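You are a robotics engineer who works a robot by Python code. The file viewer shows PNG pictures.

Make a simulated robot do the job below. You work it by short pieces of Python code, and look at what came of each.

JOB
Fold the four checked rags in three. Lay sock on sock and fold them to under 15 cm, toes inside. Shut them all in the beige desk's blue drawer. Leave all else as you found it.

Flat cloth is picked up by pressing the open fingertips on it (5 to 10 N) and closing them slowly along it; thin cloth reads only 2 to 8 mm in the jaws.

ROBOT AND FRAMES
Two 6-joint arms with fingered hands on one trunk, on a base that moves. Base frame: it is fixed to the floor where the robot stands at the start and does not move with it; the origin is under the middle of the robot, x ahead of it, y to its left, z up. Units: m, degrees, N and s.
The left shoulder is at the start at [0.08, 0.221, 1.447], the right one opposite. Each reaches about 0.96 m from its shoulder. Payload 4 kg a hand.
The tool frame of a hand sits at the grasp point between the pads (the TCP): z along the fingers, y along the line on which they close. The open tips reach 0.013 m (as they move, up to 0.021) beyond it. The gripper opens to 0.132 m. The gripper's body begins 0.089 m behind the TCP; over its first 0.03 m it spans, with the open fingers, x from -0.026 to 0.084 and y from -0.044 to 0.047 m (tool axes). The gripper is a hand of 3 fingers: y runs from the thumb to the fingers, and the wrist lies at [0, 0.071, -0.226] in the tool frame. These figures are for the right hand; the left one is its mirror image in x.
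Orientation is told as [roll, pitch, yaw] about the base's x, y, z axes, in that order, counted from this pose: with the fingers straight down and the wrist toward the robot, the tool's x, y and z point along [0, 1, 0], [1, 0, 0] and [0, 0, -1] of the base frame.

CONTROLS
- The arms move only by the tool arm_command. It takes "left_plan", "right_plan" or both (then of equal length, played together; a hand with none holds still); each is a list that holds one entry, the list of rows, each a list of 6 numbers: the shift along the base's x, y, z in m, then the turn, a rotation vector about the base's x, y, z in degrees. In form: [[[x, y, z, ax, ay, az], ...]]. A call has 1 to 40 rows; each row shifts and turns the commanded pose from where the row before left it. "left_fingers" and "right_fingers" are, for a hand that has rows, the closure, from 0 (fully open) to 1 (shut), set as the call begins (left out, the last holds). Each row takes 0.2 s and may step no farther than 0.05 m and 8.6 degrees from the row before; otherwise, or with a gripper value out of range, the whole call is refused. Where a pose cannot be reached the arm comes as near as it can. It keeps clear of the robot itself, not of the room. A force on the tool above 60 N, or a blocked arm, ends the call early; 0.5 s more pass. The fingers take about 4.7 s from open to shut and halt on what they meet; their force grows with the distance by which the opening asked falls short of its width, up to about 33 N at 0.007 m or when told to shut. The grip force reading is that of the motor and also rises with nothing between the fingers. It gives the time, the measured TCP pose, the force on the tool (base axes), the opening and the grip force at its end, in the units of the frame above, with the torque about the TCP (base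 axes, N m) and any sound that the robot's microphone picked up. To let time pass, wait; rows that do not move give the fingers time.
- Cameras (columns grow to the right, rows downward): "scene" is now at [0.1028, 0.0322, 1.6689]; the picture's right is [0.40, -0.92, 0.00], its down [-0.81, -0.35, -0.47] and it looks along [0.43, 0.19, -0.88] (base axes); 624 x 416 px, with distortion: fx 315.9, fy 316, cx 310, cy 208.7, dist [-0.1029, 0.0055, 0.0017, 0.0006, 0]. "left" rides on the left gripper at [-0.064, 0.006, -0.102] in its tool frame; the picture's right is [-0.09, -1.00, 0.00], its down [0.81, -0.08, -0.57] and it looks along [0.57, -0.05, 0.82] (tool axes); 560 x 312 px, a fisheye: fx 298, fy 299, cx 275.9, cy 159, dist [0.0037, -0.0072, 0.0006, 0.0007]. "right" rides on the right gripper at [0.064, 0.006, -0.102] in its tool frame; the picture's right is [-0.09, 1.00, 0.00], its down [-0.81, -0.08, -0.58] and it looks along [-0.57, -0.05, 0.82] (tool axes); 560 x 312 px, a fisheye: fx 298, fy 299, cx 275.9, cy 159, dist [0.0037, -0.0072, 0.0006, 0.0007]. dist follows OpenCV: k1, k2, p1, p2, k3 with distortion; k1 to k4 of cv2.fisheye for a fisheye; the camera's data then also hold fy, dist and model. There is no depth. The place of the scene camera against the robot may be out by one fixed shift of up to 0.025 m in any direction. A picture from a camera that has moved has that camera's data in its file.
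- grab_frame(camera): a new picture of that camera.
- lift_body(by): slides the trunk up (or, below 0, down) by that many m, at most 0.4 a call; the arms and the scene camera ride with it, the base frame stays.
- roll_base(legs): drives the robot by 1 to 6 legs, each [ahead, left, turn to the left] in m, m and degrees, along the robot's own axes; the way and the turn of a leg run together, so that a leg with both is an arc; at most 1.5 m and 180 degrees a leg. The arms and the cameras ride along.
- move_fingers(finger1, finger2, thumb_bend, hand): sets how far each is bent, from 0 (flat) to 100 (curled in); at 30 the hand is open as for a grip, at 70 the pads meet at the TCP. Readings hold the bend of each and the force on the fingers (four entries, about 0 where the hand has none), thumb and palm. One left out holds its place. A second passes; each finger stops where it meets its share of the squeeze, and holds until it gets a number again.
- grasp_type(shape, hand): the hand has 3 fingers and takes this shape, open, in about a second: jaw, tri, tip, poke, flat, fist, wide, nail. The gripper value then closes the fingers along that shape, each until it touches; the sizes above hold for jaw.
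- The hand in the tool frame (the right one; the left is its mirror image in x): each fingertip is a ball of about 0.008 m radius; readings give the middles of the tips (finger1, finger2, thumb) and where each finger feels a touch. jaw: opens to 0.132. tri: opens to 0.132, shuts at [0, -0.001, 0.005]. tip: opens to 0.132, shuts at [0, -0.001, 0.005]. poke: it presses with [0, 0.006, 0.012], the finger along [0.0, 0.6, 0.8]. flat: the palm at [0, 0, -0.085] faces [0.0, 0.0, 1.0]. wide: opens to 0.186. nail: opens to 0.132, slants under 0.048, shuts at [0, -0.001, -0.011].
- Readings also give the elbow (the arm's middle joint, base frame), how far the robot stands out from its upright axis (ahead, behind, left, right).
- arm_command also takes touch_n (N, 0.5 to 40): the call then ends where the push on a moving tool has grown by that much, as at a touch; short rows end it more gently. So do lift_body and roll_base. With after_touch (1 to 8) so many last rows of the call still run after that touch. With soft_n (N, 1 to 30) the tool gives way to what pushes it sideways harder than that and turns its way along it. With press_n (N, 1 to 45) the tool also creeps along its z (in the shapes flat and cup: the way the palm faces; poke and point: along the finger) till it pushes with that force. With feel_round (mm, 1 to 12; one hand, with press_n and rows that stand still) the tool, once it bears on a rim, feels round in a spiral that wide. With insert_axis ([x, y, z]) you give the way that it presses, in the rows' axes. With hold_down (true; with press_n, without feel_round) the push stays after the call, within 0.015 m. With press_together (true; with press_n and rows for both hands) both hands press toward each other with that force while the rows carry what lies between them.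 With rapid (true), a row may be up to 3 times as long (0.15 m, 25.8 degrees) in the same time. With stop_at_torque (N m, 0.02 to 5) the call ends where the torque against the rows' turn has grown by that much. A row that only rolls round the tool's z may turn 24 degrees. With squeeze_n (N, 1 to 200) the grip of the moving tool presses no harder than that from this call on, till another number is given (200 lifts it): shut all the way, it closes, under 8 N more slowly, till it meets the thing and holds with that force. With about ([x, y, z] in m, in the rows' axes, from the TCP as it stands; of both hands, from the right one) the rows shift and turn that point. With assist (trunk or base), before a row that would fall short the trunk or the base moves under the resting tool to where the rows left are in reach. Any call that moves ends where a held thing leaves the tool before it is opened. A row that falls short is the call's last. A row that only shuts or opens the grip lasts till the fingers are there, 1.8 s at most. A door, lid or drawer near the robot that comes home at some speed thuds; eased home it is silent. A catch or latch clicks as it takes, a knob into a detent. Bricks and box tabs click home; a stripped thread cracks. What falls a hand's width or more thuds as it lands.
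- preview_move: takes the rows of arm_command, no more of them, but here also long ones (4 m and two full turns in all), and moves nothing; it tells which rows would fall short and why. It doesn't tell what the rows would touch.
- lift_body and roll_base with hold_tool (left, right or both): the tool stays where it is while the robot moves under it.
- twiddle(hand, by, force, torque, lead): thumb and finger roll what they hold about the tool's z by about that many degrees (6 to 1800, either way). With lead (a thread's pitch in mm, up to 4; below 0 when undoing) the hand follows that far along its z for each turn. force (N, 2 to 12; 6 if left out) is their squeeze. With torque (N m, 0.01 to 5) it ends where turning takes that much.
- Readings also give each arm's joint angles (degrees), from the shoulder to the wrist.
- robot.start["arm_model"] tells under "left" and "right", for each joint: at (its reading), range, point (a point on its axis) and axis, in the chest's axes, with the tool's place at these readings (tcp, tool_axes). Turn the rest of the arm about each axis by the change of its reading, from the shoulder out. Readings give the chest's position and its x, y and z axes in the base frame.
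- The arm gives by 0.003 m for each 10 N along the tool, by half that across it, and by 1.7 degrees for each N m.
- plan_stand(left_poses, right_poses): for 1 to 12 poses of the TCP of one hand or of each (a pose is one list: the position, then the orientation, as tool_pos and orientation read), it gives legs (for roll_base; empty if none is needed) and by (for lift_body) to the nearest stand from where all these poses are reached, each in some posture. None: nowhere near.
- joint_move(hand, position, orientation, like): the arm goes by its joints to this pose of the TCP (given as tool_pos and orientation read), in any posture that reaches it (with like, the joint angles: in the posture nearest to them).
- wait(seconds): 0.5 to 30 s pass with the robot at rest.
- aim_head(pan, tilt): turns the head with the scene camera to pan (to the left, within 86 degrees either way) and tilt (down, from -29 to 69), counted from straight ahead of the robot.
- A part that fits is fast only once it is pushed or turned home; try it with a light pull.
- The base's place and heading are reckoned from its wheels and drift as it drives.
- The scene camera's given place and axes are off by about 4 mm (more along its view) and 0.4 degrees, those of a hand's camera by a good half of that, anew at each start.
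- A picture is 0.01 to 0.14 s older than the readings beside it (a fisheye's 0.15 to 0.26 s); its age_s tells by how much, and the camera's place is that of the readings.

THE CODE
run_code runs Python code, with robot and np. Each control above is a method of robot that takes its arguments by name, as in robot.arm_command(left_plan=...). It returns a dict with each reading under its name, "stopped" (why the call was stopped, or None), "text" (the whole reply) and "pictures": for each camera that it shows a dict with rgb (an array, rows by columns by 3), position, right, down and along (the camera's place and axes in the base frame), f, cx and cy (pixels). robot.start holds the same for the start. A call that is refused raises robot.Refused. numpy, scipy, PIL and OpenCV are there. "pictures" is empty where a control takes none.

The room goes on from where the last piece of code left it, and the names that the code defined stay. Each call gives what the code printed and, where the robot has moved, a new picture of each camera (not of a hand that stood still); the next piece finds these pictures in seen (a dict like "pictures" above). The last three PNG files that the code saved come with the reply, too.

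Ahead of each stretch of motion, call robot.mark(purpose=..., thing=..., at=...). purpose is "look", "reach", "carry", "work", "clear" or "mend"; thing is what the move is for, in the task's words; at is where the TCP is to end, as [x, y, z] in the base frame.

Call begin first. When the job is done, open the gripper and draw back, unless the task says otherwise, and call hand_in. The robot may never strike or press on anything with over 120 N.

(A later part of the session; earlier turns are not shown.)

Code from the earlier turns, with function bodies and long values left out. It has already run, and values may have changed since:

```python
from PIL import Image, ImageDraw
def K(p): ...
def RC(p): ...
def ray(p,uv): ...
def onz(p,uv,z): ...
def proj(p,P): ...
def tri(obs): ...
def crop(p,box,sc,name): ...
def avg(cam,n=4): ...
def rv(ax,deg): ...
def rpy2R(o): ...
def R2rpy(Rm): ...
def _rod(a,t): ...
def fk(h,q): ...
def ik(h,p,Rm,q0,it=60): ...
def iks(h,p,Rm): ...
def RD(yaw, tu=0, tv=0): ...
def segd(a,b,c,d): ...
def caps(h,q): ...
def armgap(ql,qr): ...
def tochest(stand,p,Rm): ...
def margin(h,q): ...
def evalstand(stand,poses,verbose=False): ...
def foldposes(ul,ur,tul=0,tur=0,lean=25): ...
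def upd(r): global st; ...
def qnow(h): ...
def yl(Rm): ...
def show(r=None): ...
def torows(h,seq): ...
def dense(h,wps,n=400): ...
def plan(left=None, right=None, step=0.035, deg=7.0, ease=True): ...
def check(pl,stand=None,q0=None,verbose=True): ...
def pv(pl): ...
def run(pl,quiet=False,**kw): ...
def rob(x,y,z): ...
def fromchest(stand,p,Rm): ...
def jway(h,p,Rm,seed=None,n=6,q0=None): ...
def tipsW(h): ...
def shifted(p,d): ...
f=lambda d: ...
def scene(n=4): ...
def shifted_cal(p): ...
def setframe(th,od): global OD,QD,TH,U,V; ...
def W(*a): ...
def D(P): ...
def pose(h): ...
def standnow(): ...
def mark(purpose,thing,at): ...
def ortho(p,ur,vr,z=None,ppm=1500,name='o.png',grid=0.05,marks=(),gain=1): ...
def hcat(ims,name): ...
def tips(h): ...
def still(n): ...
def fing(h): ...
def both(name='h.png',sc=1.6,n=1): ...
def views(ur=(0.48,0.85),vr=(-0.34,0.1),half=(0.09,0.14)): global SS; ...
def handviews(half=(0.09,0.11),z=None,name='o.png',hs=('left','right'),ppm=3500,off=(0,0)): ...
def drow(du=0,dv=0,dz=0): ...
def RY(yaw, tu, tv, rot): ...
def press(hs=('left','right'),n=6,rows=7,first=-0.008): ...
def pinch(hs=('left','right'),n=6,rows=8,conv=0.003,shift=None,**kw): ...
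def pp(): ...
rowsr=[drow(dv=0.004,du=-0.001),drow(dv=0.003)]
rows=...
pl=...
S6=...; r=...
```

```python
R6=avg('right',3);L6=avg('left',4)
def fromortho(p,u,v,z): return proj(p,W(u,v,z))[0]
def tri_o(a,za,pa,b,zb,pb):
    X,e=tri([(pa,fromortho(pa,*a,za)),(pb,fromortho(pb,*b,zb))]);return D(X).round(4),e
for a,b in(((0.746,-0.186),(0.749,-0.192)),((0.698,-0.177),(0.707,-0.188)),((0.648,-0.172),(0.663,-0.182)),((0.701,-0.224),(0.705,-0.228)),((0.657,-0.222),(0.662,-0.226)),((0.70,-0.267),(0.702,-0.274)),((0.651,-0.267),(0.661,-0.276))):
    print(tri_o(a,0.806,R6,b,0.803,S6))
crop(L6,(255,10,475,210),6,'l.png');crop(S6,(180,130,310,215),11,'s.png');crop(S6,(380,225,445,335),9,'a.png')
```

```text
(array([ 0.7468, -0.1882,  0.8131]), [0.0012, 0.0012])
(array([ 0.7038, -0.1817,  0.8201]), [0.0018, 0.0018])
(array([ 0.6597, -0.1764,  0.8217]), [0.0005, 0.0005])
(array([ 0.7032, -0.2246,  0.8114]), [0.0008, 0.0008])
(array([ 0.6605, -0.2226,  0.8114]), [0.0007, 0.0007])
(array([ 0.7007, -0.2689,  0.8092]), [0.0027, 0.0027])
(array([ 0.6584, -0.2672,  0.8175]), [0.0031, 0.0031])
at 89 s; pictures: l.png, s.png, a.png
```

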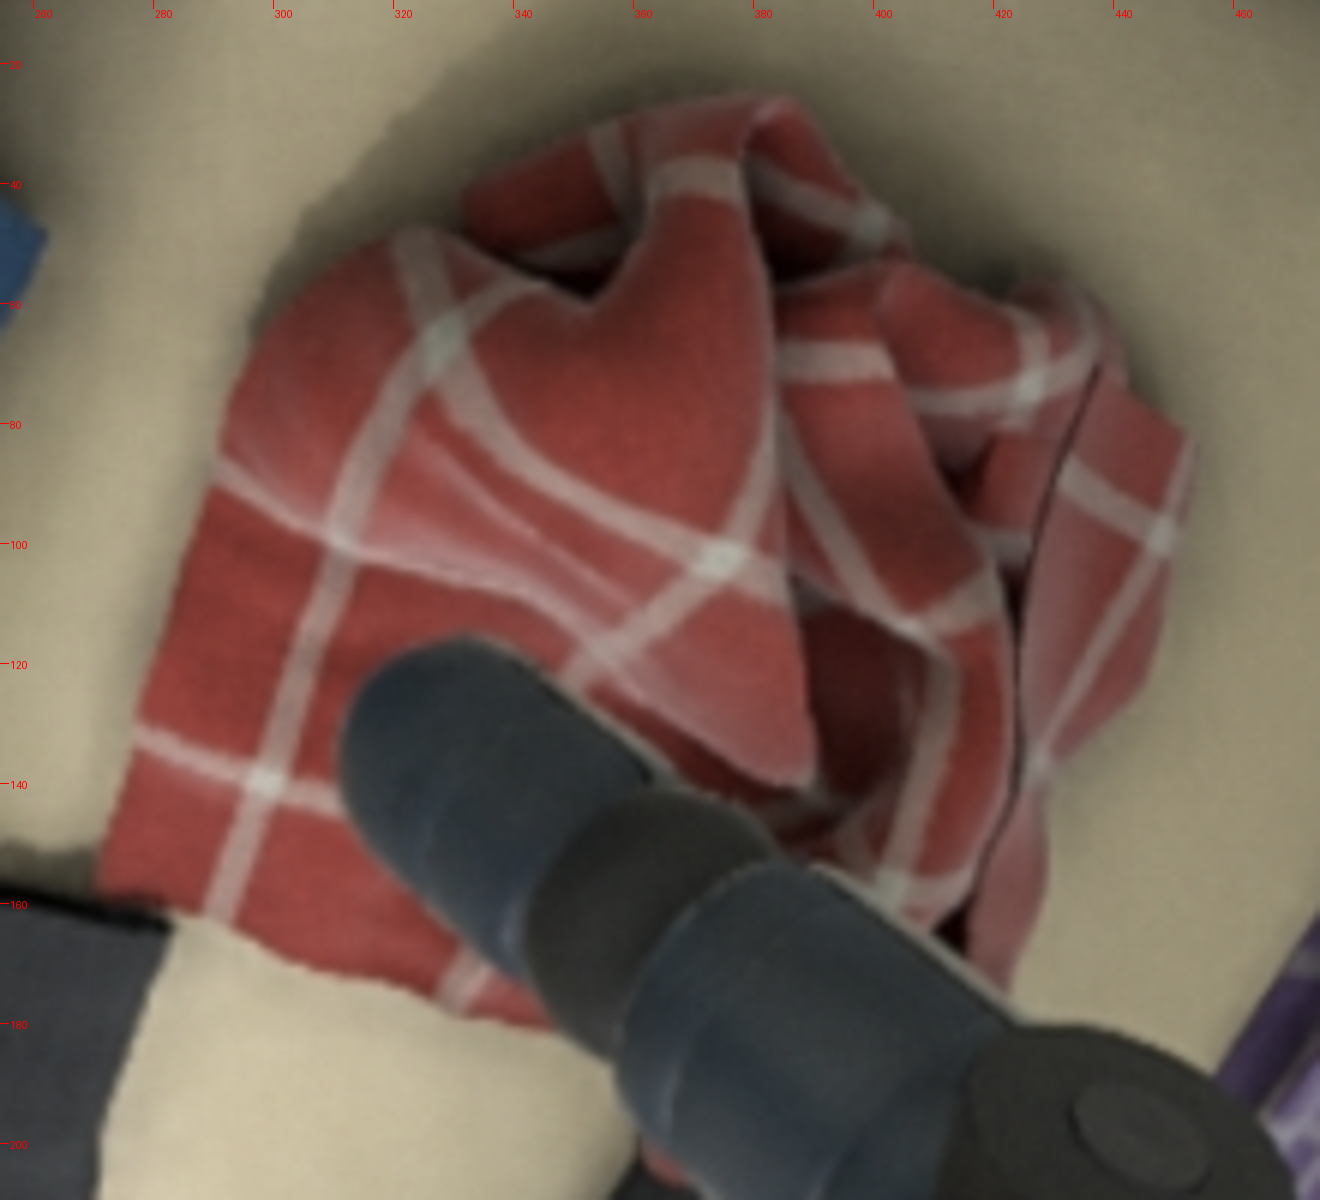

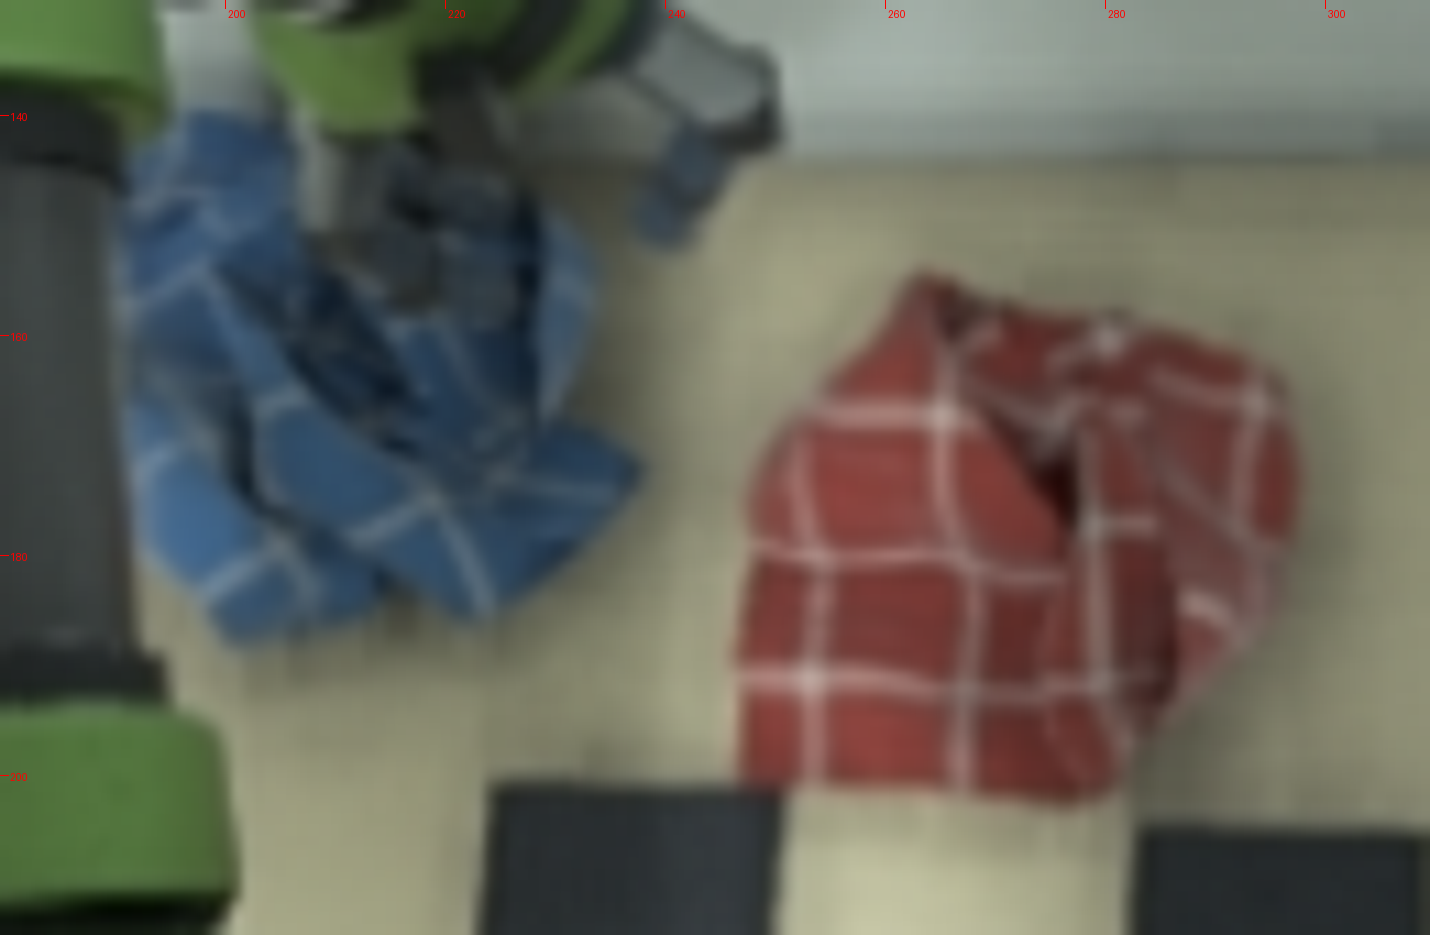

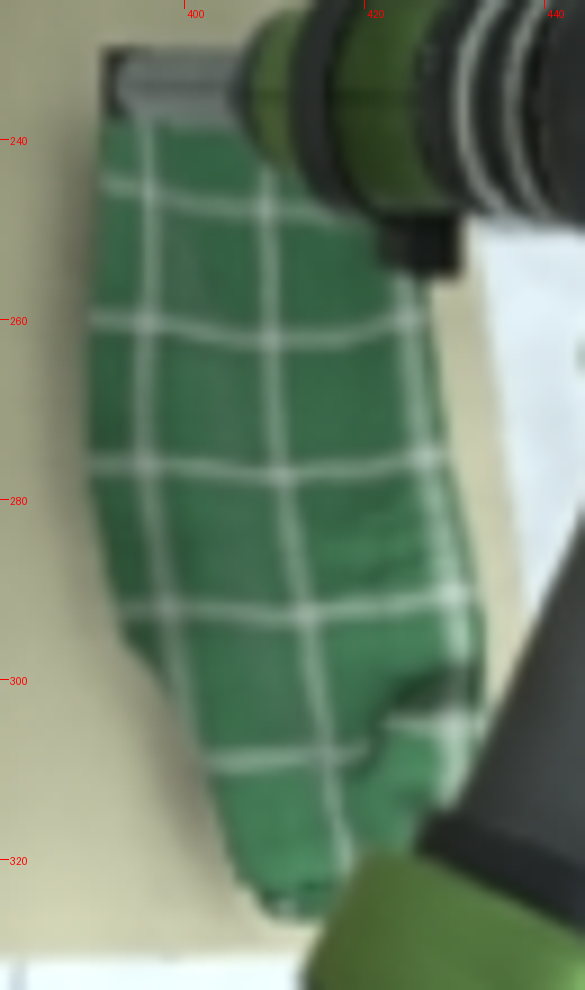

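```python
pl=plan(right=[((0.758,-0.222,0.835),RD(-90,-20,3.5))],step=0.02)
mark('reach','green rag, far end',(0.758,-0.222,0.817));run(pl,quiet=True)
press(('right',),n=3,rows=8)
p,Rm=pose('right');pl=plan(right=[((1.04,-0.228,p[2]),Rm)],step=0.022)
q,e,g=check(pl)
mark('carry','green rag, slide to the back',(1.04,-0.228,p[2]));r=run(pl,press_n=3)
S7=scene();ortho(S7,(0.45,1.2),(-0.38,0.1),z=0.803,name='s.png')
```

```text
l [0.9848 0.2699 0.9454] [99.9 -5.  -0.1] F [-0.  -0.6  0.7] w 0.029 g 0.1 q [  7.  16.  93.  41. -98. 101.]
r [ 0.7599 -0.2225  0.8208] [-90.  -20.    3.4] F [-0.5 -0.8  0.5] w 0.0592 g 0.0 q [ 30. -22. 110.  40. -93.  52.]
rows 14 {'right': {'margin': 22, 'err': 0.0, 'jump': 5, 'q': [14.0, 20.0, 64.0, 41.0, -80.0, 62.0]}} gap 0.316 max u 1.087
l [0.9849 0.2696 0.9447] [99.9 -5.  -0.1] F [ 0.1 -0.6  0.5] w 0.029 g 0.0 q [  7.  16.  93.  41. -98. 101.]
r [ 1.036  -0.2273  0.829 ] [-90.  -19.9   3.4] F [-0.7 -0.5 -0.2] w 0.0596 g 0.2 q [ 14.  19.  68.  41. -82.  63.]
at 96 s; pictures: scene, right, s.png
```

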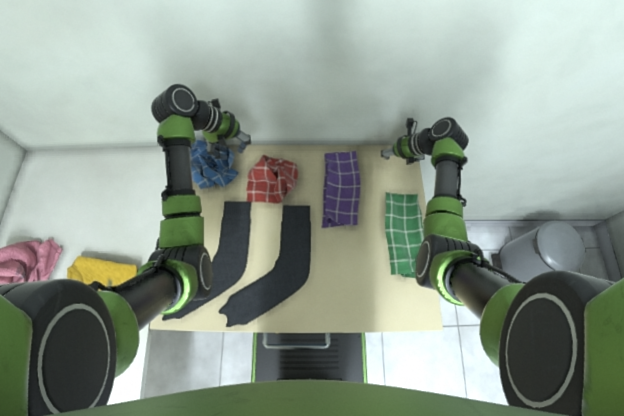

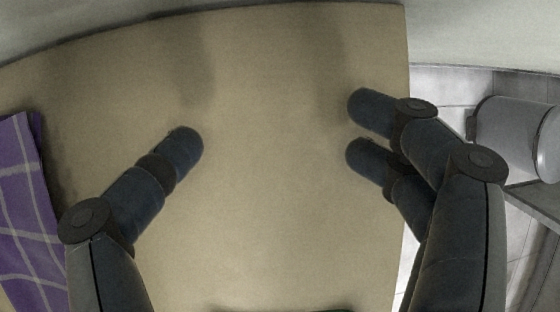

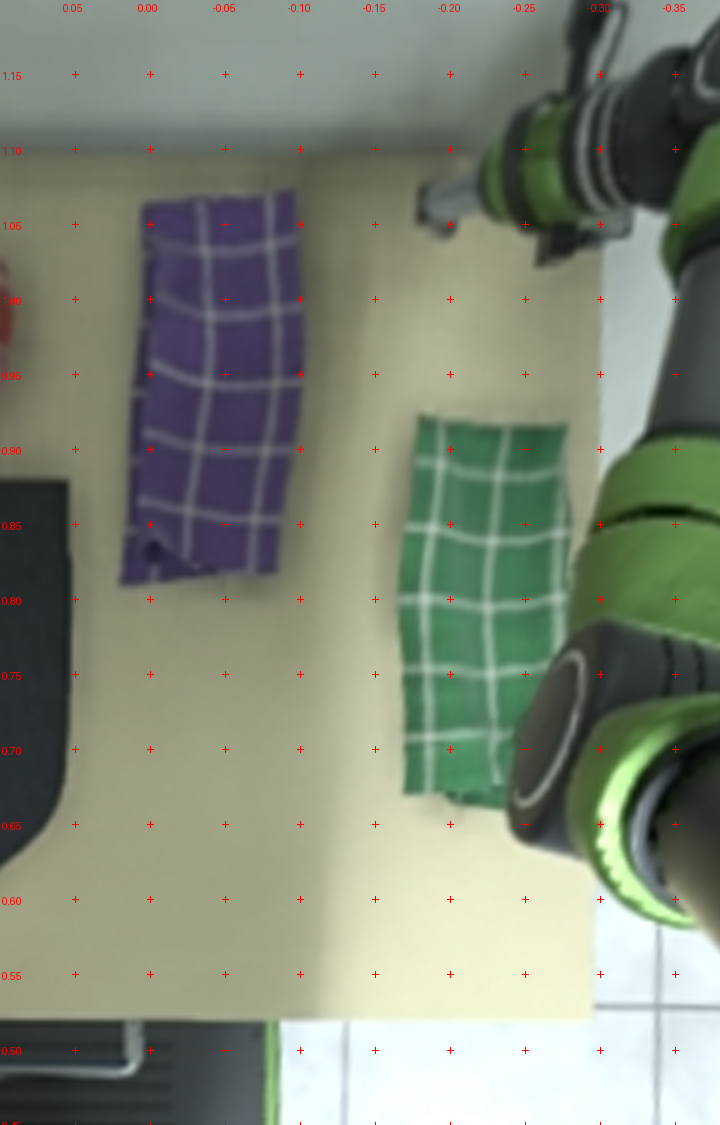

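```python
pl=plan(right=[((0.95,-0.228,0.85),None),((0.897,-0.228,0.832),None)],step=0.03)
mark('mend','green rag, far end',(0.897,-0.228,0.817));run(pl,quiet=True)
r=upd(robot.arm_command(right_plan=[[drow(dz=-0.004)]*3+[drow(dz=-0.0015)]*4],touch_n=3));show(r)
p,Rm=pose('right')
if r['stopped'] and p[2]<0.822:
    pl=plan(right=[((1.04,-0.228,p[2]),Rm)],step=0.022)
    mark('carry','green rag, slide to the back',(1.04,-0.228,p[2]));r=run(pl)
S7=scene();ortho(S7,(0.45,1.2),(-0.38,0.1),z=0.803,name='s.png')
```

```text
STOPPED: stopped in row 7 (right hand): the force on the tool changed by as much as was asked; the commanded pose now lies on the row's line, as far along as the tool got
l [0.9852 0.2696 0.9447] [99.9 -5.  -0.1] F [-0.3 -0.3  0.8] w 0.029 g 0.2 q [  7.  16.  93.  41. -98. 101.]
r [ 0.8978 -0.2282  0.8193] [-90.  -19.9   3.3] F [-0.5 -0.7  1.5] w 0.0596 g 0.0 q [ 20.  -2.  93.  41. -88.  61.]
l [0.9848 0.2696 0.9448] [99.9 -5.  -0.1] F [-0.4 -0.5  0.8] w 0.029 g 0.0 q [  7.  16.  93.  41. -98. 101.]
r [ 1.0396 -0.2281  0.8194] [-90.  -19.9   3.4] F [-1.  -0.5  0.4] w 0.0594 g 0.0 q [ 14.  20.  65.  41. -80.  62.]
at 101 s; pictures: scene, right, s.png
```

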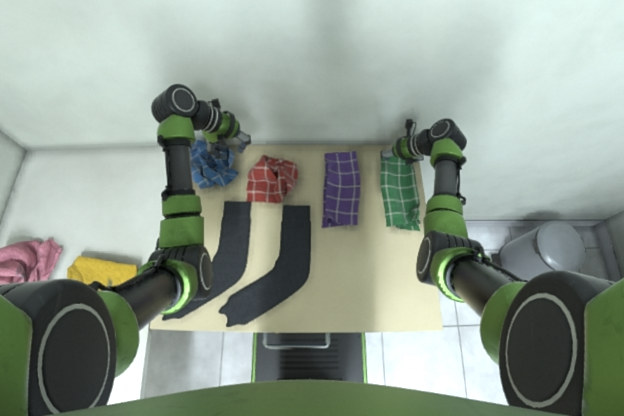

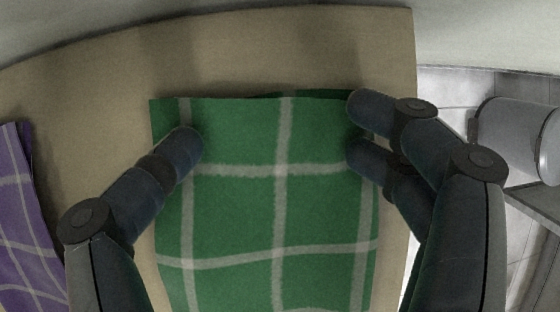

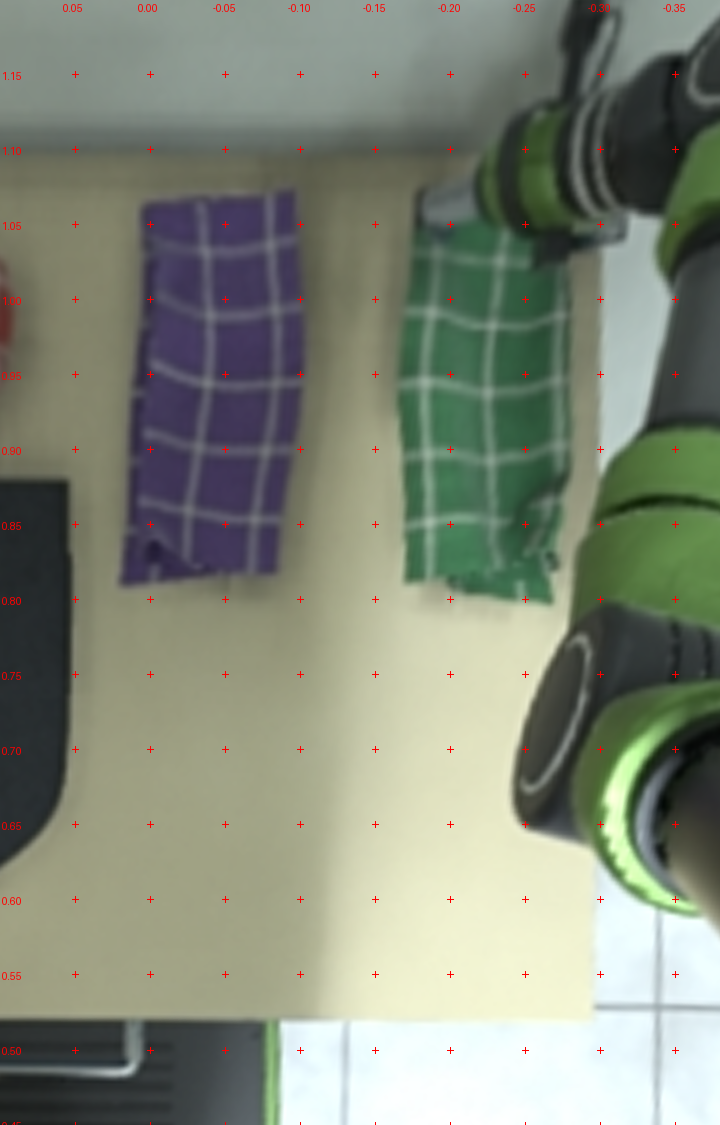

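```python
pl=plan(left=[((0.935,0.235,0.89),RD(93,-2,1)),((0.917,0.224,0.832),RD(90,0,1.5))],right=[((1.02,-0.228,0.875),RD(-92,-20,3)),((0.93,-0.22,0.95),RD(-105,-20,0))],step=0.03,deg=5)
q,e,g=check(pl);r=pv(pl)
if 'every row' in r['text']:
    mark('reach','red rag, corner',(0.917,0.224,0.815));r=run(pl);handviews(hs=('left',),half=(0.07,0.09),ppm=5000,z=0.802)
```

```text
rows 8 {'left': {'margin': 17, 'err': 0.0001, 'jump': 2, 'q': [3.0, 9.0, 83.0, 42.0, -93.0, 89.0]}, 'right': {'margin': 22, 'err': 0.0, 'jump': 8, 'q': [20.0, 1.0, 109.0, 47.0, -93.0, 88.0]}} gap 0.322 max u 1.086
every row is in reach
left fingertips at the last pose, as now bent (base frame): [[0.772, 0.571, 0.826], [0.75, 0.563, 0.825], [0.778, 0.524, 0.829]]
right fingertips at the last pose, as now bent (base frame): [[0.961, 0.102, 0.945], [0.939, 0.1, 0.937], [0.94, 0.176, 0.949]]
l [0.9171 0.2243 0.832 ] [90.2 -0.2  1.3] F [-0.4 -0.6  0.8] w 0.029 g 0.1 q [  3.   8.  84.  41. -93.  90.]
r [ 0.9303 -0.2199  0.9496] [-105.   -20.     0.2] F [ 0.2 -0.6 -0.6] w 0.0596 g 0.0 q [ 20.   1. 109.  46. -93.  88.]
at 104 s; pictures: scene, right, left, o.png
```

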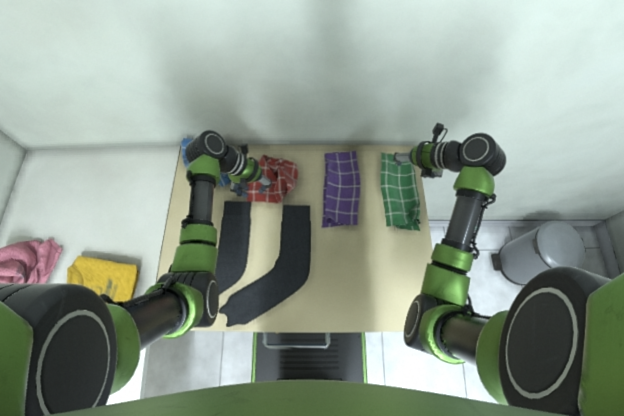

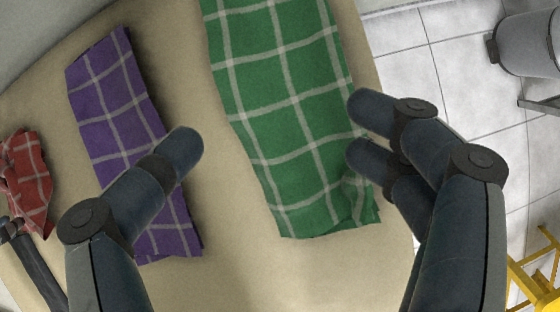

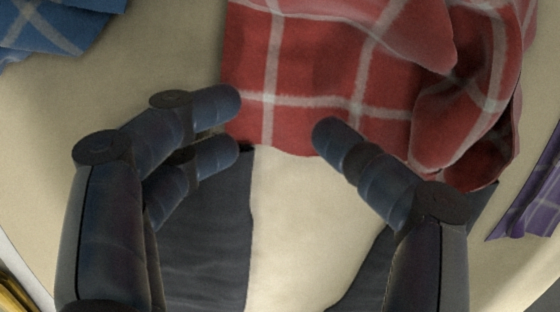

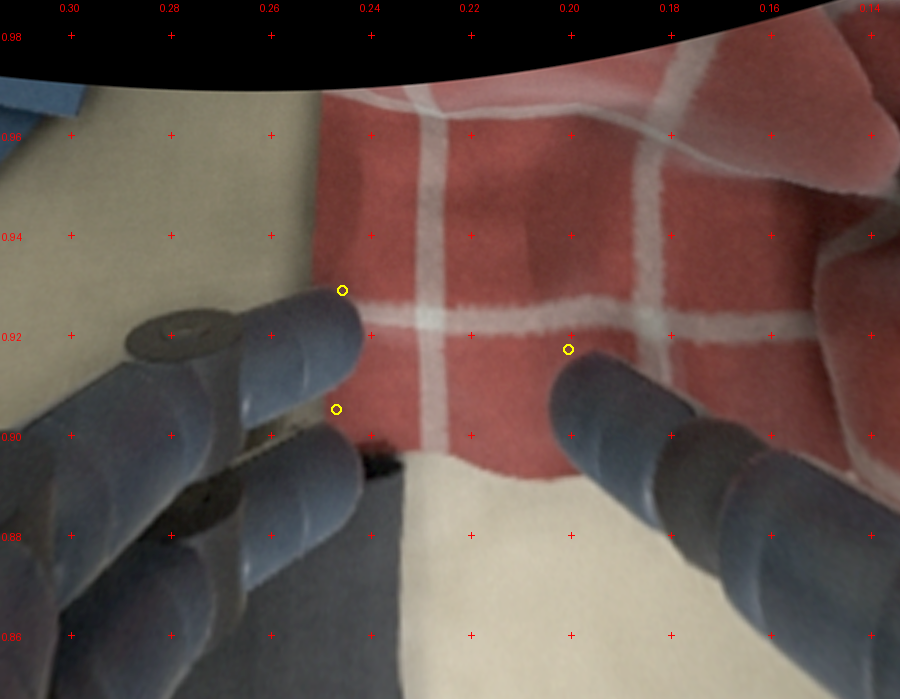

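```python
r=upd(robot.arm_command(left_plan=[[drow(0.003,0.002,-0.008)]+[drow()]*8],press_n=6));show(r)
mark('work','red rag, pinch the corner',(0.92,0.226,0.815));pinch(('left',),rows=8,squeeze_n=20)
pl=plan(left=[((0.925,0.22,0.85),RD(92)),((0.945,0.19,0.92),RD(100,-5,0))],step=0.02)
mark('carry','red rag',(0.945,0.19,0.92));run(pl)
```

```text
l [0.9202 0.2258 0.8154] [90.2 -0.2  1.1] F [-0.5  0.3  6.7] w 0.0294 g 0.1 q [  3.   9.  80.  41. -91.  88.]
r [ 0.9296 -0.2202  0.9496] [-104.9  -20.     0.1] F [ 0.2 -0.5 -0.8] w 0.0596 g 0.0 q [ 20.   1. 109.  46. -93.  88.]
l [0.9205 0.2256 0.8152] [90.2 -0.2  1.3] F [-0.9 -1.2  6.5] w 0.0 g 20.5 q [  3.   9.  80.  41. -91.  87.]
r [ 0.9295 -0.2205  0.9498] [-104.9  -20.     0.1] F [ 0.2 -0.7 -0.7] w 0.0596 g 0.1 q [ 20.   1. 109.  46. -93.  88.]
l [0.944  0.1903 0.9176] [99.5 -4.7  0.5] F [-0.1 -0.3  0.5] w 0.0 g 20.1 q [ -2.   9.  98.  39. -91. 107.]
r [ 0.9299 -0.2203  0.9496] [-104.9  -20.     0.1] F [-0.1 -0.4 -0.3] w 0.0596 g 0.0 q [ 20.   1. 110.  46. -93.  88.]
at 112 s; pictures: scene, left
```

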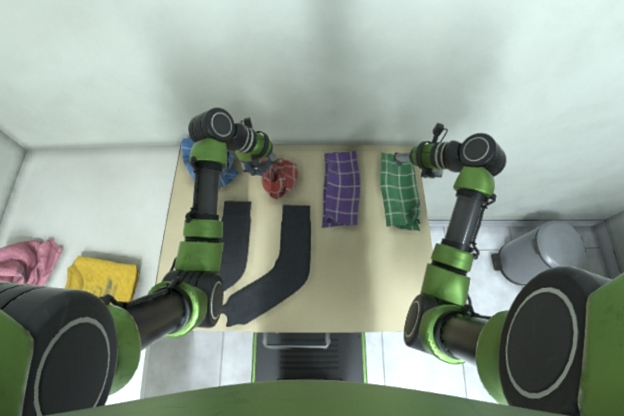

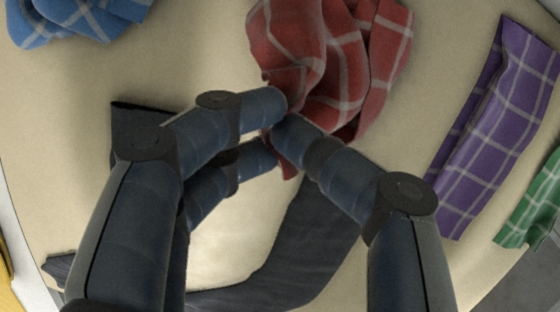

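```python
def RF(az,el,roll=0):
    # fingers point to azimuth az (from +u toward +v), el below the horizon; roll 0: thumb on top
    z=np.array([np.cos(np.radians(az))*np.cos(np.radians(el)),np.sin(np.radians(az))*np.cos(np.radians(el)),-np.sin(np.radians(el))])
    x=np.array([np.sin(np.radians(az)),-np.cos(np.radians(az)),0]);y=np.cross(z,x)
    return rv(z,roll)@np.array([x,y,z]).T
print(RF(90,90),RD(-90))
sd=standnow()
for el in(15,30,45):
    for az in(45,60,80):
        print(el,az,[(ik('right',*tochest(sd,(0.88,-0.14,z),RF(az,el)),qnow('right'))[0].round().tolist(),round(ik('right',*tochest(sd,(0.88,-0.14,z),RF(az,el)),qnow('right'))[1],3)) for z in(0.95,1.05)])
for yaw,tu,tv in((140,-20,0),(120,-30,0),(100,-30,20),(90,-40,30),(140,-30,10)):
    q,e=ik('left',*tochest(sd,(0.92,0.14,1.24),RD(yaw,tu,tv)),qnow('left'));print(yaw,tu,tv,q.round(),round(e,3))
```

```text
[[ 1. -0.  0.]
 [-0. -1.  0.]
 [ 0. -0. -1.]] [[ 1.  0.  0.]
 [ 0. -1.  0.]
 [ 0.  0. -1.]]
15 45 [([32.0, -12.0, 86.0, 118.0, -86.0, 70.0], np.float64(0.0)), ([32.0, -16.0, 106.0, 115.0, -78.0, 85.0], np.float64(0.0))]
15 60 [([33.0, -3.0, 77.0, 113.0, -99.0, 77.0], np.float64(0.0)), ([33.0, -7.0, 98.0, 115.0, -92.0, 92.0], np.float64(0.0))]
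15 80 [([30.0, 10.0, 61.0, 109.0, -115.0, 80.0], np.float64(0.006)), ([30.0, 6.0, 84.0, 116.0, -109.0, 99.0], np.float64(0.0))]
30 45 [([31.0, -15.0, 99.0, 102.0, -77.0, 81.0], np.float64(0.0)), ([31.0, -16.0, 116.0, 97.0, -75.0, 98.0], np.float64(0.0))]
30 60 [([32.0, -6.0, 91.0, 100.0, -93.0, 85.0], np.float64(0.0)), ([32.0, -7.0, 108.0, 100.0, -90.0, 102.0], np.float64(0.0))]
30 80 [([30.0, 7.0, 77.0, 98.0, -111.0, 87.0], np.float64(0.0)), ([30.0, 5.0, 95.0, 104.0, -107.0, 104.0], np.float64(0.0))]
45 45 [([27.0, -15.0, 109.0, 83.0, -72.0, 96.0], np.float64(0.0)), ([27.0, -13.0, 124.0, 78.0, -75.0, 113.0], np.float64(0.0))]
45 60 [([28.0, -7.0, 101.0, 85.0, -89.0, 95.0], np.float64(0.0)), ([28.0, -5.0, 116.0, 85.0, -90.0, 111.0], np.float64(0.0))]
45 80 [([27.0, 4.0, 89.0, 86.0, -107.0, 92.0], np.float64(0.0)), ([27.0, 6.0, 104.0, 91.0, -108.0, 109.0], np.float64(0.0))]
140 -20 0 [ -17.   24.  139.   11. -106.  161.] 0.0
120 -30 0 [ -15.   19.  142.   22. -103.  142.] 0.0
100 -30 20 [ -2.  16. 139.  52. -97. 134.] 0.0
90 -40 30 [  1.   7. 142.  60. -85. 119.] 0.0
140 -30 10 [-13.  14. 145.  16. -89. 163.] 0.0
at 112 s; pictures: none, as the robot has not moved
```

```python
pl=plan(left=[((0.955,0.17,1.08),RD(100,-18,10)),((0.93,0.15,1.24),RD(100,-30,20))],right=[((0.89,-0.19,0.99),RF(55,45)),((0.86,-0.16,1.03),RF(55,15))],step=0.03,deg=6)
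q,e,g=check(pl);r=pv(pl)
if 'every row' in r['text']:
    mark('carry','red rag, let it hang',(0.93,0.15,1.24));r=run(pl)
```

```text
rows 14 {'left': {'margin': 9, 'err': 0.0001, 'jump': 3, 'q': [0.0, 17.0, 138.0, 54.0, -97.0, 133.0]}, 'right': {'margin': 21, 'err': 0.0, 'jump': 6, 'q': [38.0, -10.0, 98.0, 115.0, -94.0, 89.0]}} gap 0.319 max u 1.020
every row is in reach
left fingertips at the last pose, as now bent (base frame): [[0.818, 0.492, 1.239], [0.802, 0.477, 1.23], [0.814, 0.476, 1.24]]
right fingertips at the last pose, as now bent (base frame): [[0.867, 0.161, 0.993], [0.844, 0.166, 0.993], [0.86, 0.181, 1.066]]
l [0.9302 0.1502 1.2401] [100.4 -30.2  19.8] F [ 0.3 -1.   1.3] w 0.0 g 19.6 q [ -0.  17. 138.  53. -97. 133.]
r [ 0.8607 -0.1603  1.0296] [-100.6  -33.7  -71.9] F [ 3.9  0.6 -0.3] w 0.0596 g 0.0 q [ 38. -10.  98. 115. -94.  90.]
at 116 s; pictures: scene, right, left
```

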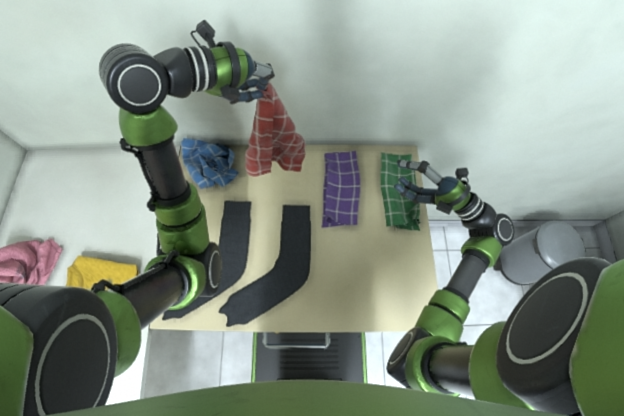

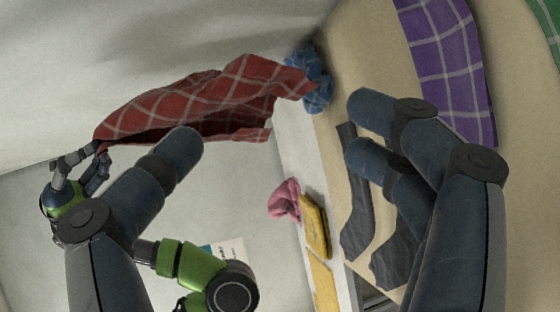

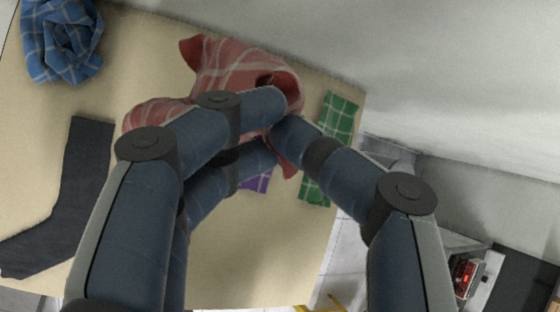

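```python
S8=scene(6);R8=avg('right',5);L8=avg('left',4)
crop(S8,(225,70,325,190),10,'s.png')
def crop2(p,box,sc,name,rot=0,gain=1.4):
    q=dict(p);q['rgb']=(255*(p['rgb']/255.)**(1/gain)).astype(np.uint8);crop(q,box,sc,name)
crop2(R8,(80,30,340,180),6,'r.png');crop2(L8,(110,20,330,190),6,'l.png')
```

```text
at 118 s; pictures: s.png, r.png, l.png
```

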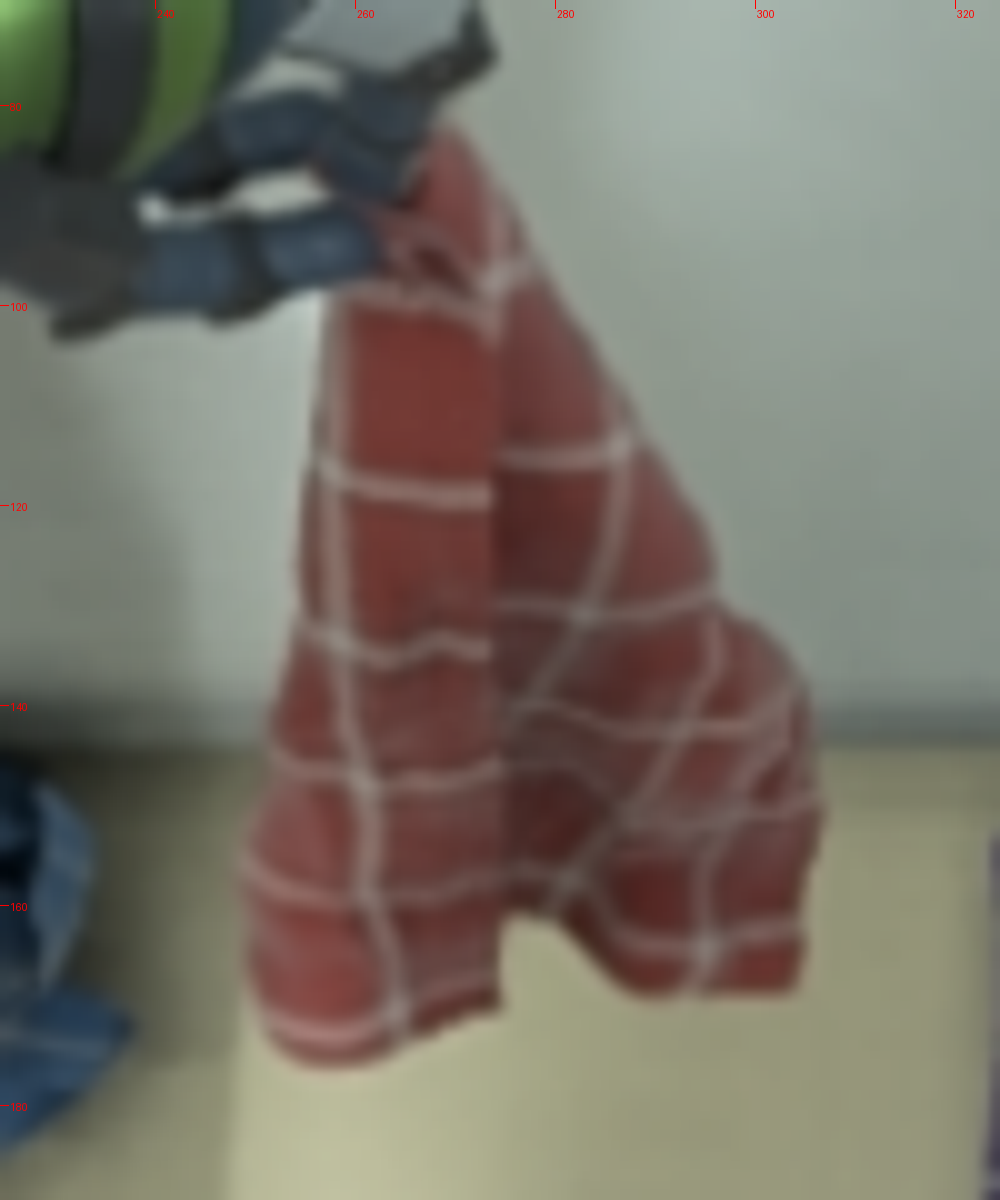

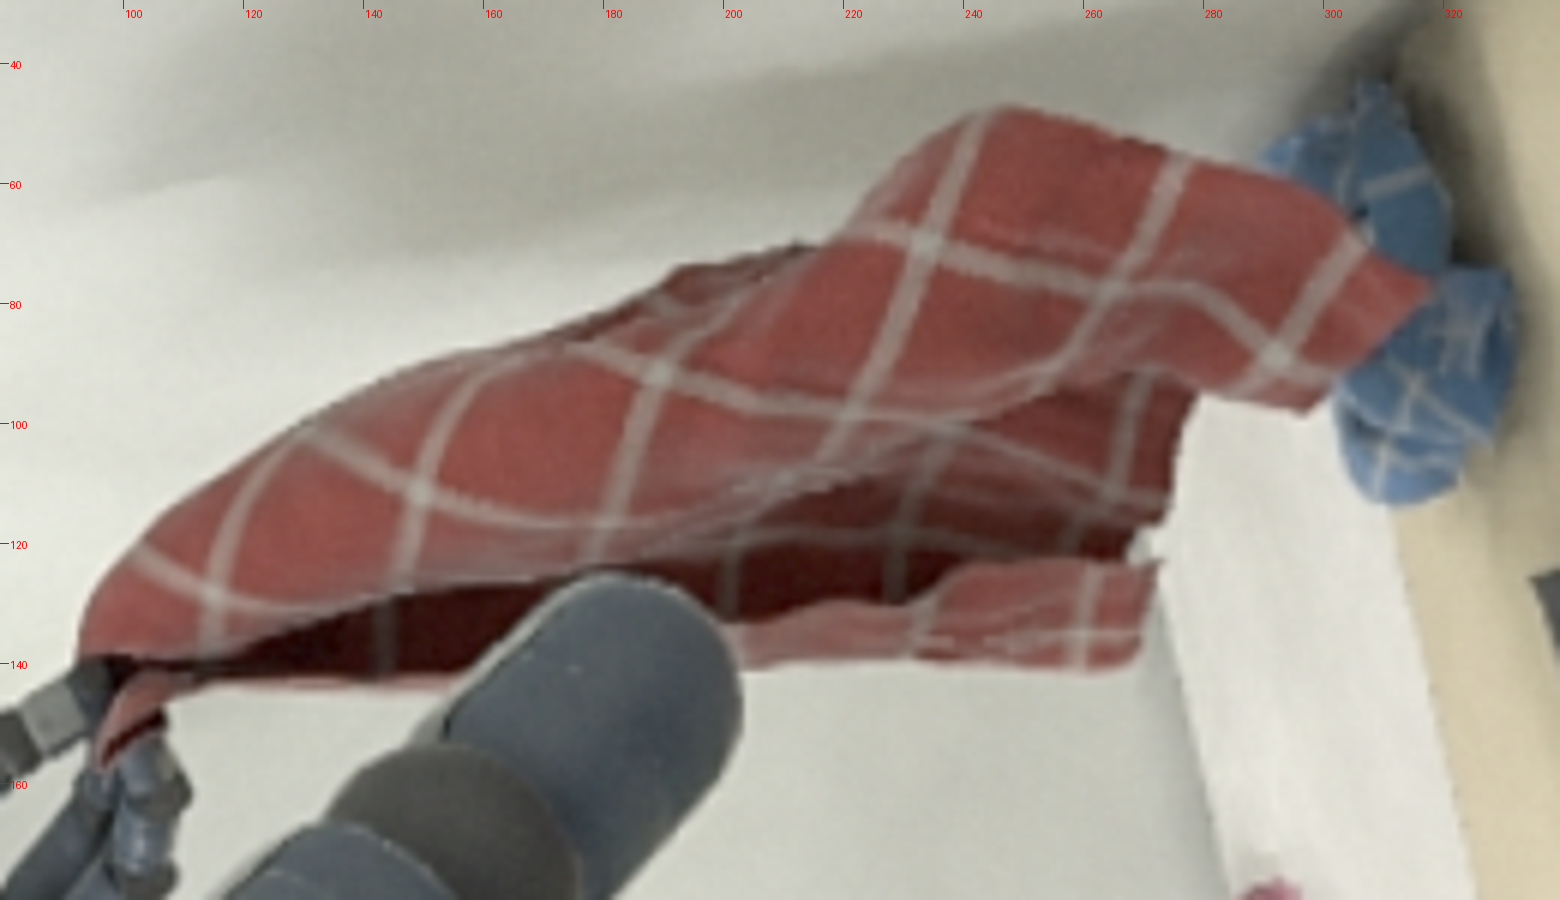

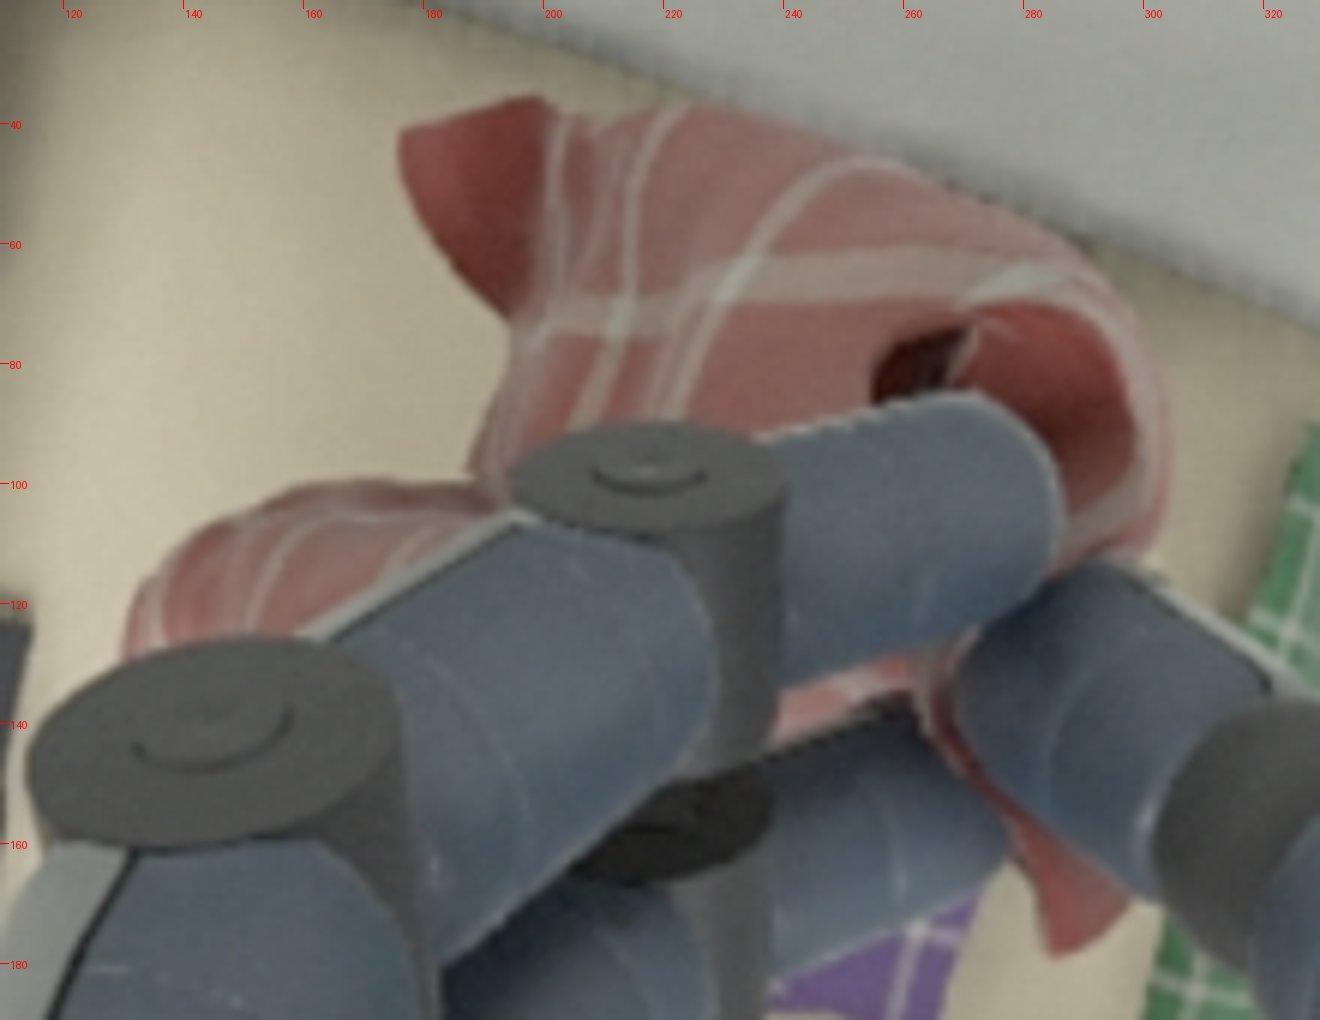

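```python
def T(*obs):
    X,e=tri(list(obs));return D(X).round(4),e
print('B',T((S8,(274.5,170.6)),(R8,(272.5,123))))
print('B line7 edge',T((S8,(274.3,167)),(R8,(261.5,123))))
print('B cross',T((S8,(264,171.3)),(R8,(260,135))))
print('line6 edge',T((S8,(274.3,157)),(R8,(234,128))))
print('C',T((S8,(304,168.5)),(R8,(318,77))))
print('C cross',T((S8,(295,164)),(R8,(292,89))))
print('lobe',T((S8,(287,168.5)),(R8,(297,98))), T((S8,(305,139)),(R8,(247,47))))
B=T((S8,(274.5,170.6)),(R8,(272.5,123)))[0]
sd=standnow()
for az in(50,70,90):
  for el in(0,20,40):
    o=[]
    for roll in(-90,-60,60,90):
        q,e=ik('right',*tochest(sd,B,RF(az,el,roll)),qnow('right'));o.append((roll,q.round().astype(int).tolist() if e<1e-3 else None))
    print(az,el,o)
print(RF(90,0,90),RF(90,0,-90))
```

```text
B (array([0.9034, 0.1431, 0.9744]), [0.0019, 0.0019])
B line7 edge (array([0.9059, 0.1421, 0.9897]), [0.0027, 0.0027])
B cross (array([0.8919, 0.1668, 0.9927]), [0.0025, 0.0025])
line6 edge (array([0.9079, 0.138 , 1.0305]), [0.0014, 0.0014])
C (array([0.941 , 0.0691, 0.9178]), [0.0012, 0.0012])
C cross (array([0.9369, 0.0925, 0.9484]), [0.0009, 0.0009])
lobe (array([0.9283, 0.1142, 0.9388]), [0.0005, 0.0005]) (array([0.9893, 0.064 , 0.9955]), [0.0059, 0.0059])
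50 0 [(-90, [-15, -4, 84, 93, -76, -10]), (-60, [-16, -3, 76, 114, -78, 2]), (60, None), (90, None)]
50 20 [(-90, [-16, -4, 97, 74, -77, 20]), (-60, [-16, -6, 93, 93, -68, 32]), (60, None), (90, [-39, -12, 105, 122, 35, 138])]
50 40 [(-90, [-19, 1, 102, 59, -87, 46]), (-60, [-19, -3, 102, 71, -70, 63]), (60, [-38, -10, 109, 137, 33, 87]), (90, [-40, -6, 111, 141, 57, 106])]
70 0 [(-90, [-9, 8, 70, 88, -100, -12]), (-60, [-10, 9, 62, 106, -101, 8]), (60, [-21, -7, 81, 160, -37, 87]), (90, [-23, -10, 90, 142, -13, 127])]
70 20 [(-90, [-11, 7, 85, 75, -101, 12]), (-60, [-10, 5, 81, 92, -94, 32]), (60, [-22, -10, 97, 108, -15, 126]), (90, None)]
70 40 [(-90, [-15, 10, 92, 62, -107, 33]), (-60, [-14, 7, 91, 76, -94, 55]), (60, None), (90, None)]
90 0 [(-90, None), (-60, None), (60, [-12, 3, 70, 129, -54, 118]), (90, [-13, -1, 81, 103, -39, 164])]
90 20 [(-90, None), (-60, [-9, 19, 62, 89, -115, 27]), (60, [-13, -1, 88, 96, -44, 138]), (90, None)]
90 40 [(-90, None), (-60, [-13, 18, 76, 76, -113, 46]), (60, [-17, 0, 100, 58, -45, 163]), (90, None)]
[[ 0. -1.  0.]
 [-0.  0.  1.]
 [-1. -0.  0.]] [[ 0.  1.  0.]
 [-0. -0.  1.]
 [ 1. -0.  0.]]
at 118 s; pictures: none, as the robot has not moved
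```

```python
pts=[]
for a,b in(((294.5,152),(263,78)),((301,142.5),(234,70)),((293,142),(222,99)),((296,129),(189,92)),((288,151.5),(254,93)),((281.5,157.5),(268,92)),((283,130.5),(179,117)),((287,168.5),(297,98)),((295,164),(292,89)),((304,168.5),(318,77))):
    X,e=T((S8,a),(R8,b));print(a,X,e);pts.append(X)
def handpts(h,p,Rm,w):
    sx=1 if h=='right' else -1;y=w/2+0.008;o=[]
    for x,s in((0.012,1),(-0.012,1),(0,-1)):
        for yy,zz in((y,0.005),(y+0.012,-0.005),(y+0.022,-0.014),(y+0.025,-0.035),(y+0.025,-0.055),(0.04,-0.09)): o.append(p+Rm@[x*sx,s*yy,zz])
    return np.array(o)
for az,el,roll in((50,20,-90),(50,40,-90),(70,20,-90),(70,35,-75),(60,30,-70),(60,45,-70),(90,20,60),(80,25,-60)):
    Rm=RF(az,el,roll);p=B+[-0.004,0.008,0.012];H=handpts('right',p,Rm,0.036)
    print(az,el,roll,np.linalg.norm(H[:,None]-np.array(pts)[None],axis=2).min().round(3),ik('right',*tochest(sd,p,Rm),qnow('right'))[0].round())
```

```text
(294.5, 152) [0.9562 0.0923 0.9812] [0.0035, 0.0035]
(301, 142.5) [0.9655 0.0737 1.0156] [0.0067, 0.0067]
(293, 142) [0.9426 0.0935 1.04  ] [0.0004, 0.0004]
(296, 129) [0.9562 0.0843 1.0772] [0.0032, 0.0032]
(288, 151.5) [0.9449 0.1083 0.9962] [0.0008, 0.0008]
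(281.5, 157.5) [0.9447 0.1264 0.9729] [0.0031, 0.0031]
(283, 130.5) [0.9346 0.1124 1.0994] [0.0024, 0.0024]
(287, 168.5) [0.9283 0.1142 0.9388] [0.0005, 0.0005]
(295, 164) [0.9369 0.0925 0.9484] [0.0009, 0.0009]
(304, 168.5) [0.941  0.0691 0.9178] [0.0012, 0.0012]
50 20 -90 0.017 [-17.  -4.  99.  73. -77.  22.]
50 40 -90 0.017 [-20.   2. 104.  58. -87.  48.]
70 20 -90 0.012 [ -12.    6.   87.   75. -100.   14.]
70 35 -75 0.011 [-14.   8.  92.  73. -99.  41.]
60 30 -70 0.014 [-15.   1.  96.  78. -85.  42.]
60 45 -70 0.012 [-18.   5. 100.  66. -90.  60.]
90 20 60 0.018 [-14.  -1.  91.  94. -42. 141.]
80 25 -60 0.007 [ -11.   11.   79.   88. -103.   38.]
at 118 s; pictures: none, as the robot has not moved
```

```python
Rg=RF(88,12,70);G=B+[-0.003,0.008,0.014];pre=G-0.055*Rg[:,2]
wr=jway('right',pre,Rg,seed=[-10,-1,88,100,-42,150],n=5)
for w in wr: print(w[0])
pl=plan(right=wr,step=0.03,deg=7);q,e,g=check(pl);r=pv(pl)
def dots(p,pts,box,sc,name,gain=1.3):
    a=(255*(p['rgb']/255.)**(1/gain)).astype(np.uint8);q=dict(p);q['rgb']=a;crop(q,box,sc,name)
    im=Image.open(name);d=ImageDraw.Draw(im)
    for i,uv in enumerate(proj(p,W(np.array(pts)))):
        x,y=(uv-box[:2]+.5)*sc;d.ellipse([x-5,y-5,x+5,y+5],outline=(255,255,0),width=2);d.text((x+6,y-6),str(i),fill=(255,255,0))
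    im.save(name)
if 'every row' in r['text']:
    mark('reach','red rag, second corner',G);r=run(pl,right_fingers=0.72)
    S9=scene(4);R9=avg('right',4);dots(R9,[B,G],(120,0,440,312),3.5,'r.png');dots(S9,[B,G],(235,110,345,200),10,'s.png')
```

```text
[ 0.8766 -0.1138  1.017 ]
[ 0.8881 -0.0638  1.0074]
[ 0.8953 -0.0116  1.0016]
[0.8989 0.0423 0.9992]
[0.8985 0.0973 0.9998]
rows 12 {'right': {'margin': 20, 'err': 0.0, 'jump': 6, 'q': [-6.0, -5.0, 93.0, 96.0, -45.0, 152.0]}} gap 0.196 max u 0.940
every row is in reach
right fingertips at the last pose, as now bent (base frame): [[0.769, 0.412, 0.976], [0.76, 0.413, 0.998], [0.83, 0.44, 1.012]]
l [0.9304 0.1507 1.2402] [100.4 -30.2  19.8] F [-0.  -0.9  1.3] w 0.0 g 20.0 q [ -0.  17. 138.  53. -97. 133.]
r [0.8985 0.0982 1.0003] [-160.4   -2.   -78.1] F [4.4 1.2 0.2] w 0.0378 g 0.0 q [ -6.  -5.  94.  96. -45. 152.]
at 121 s; pictures: scene, right, r.png, s.png
```

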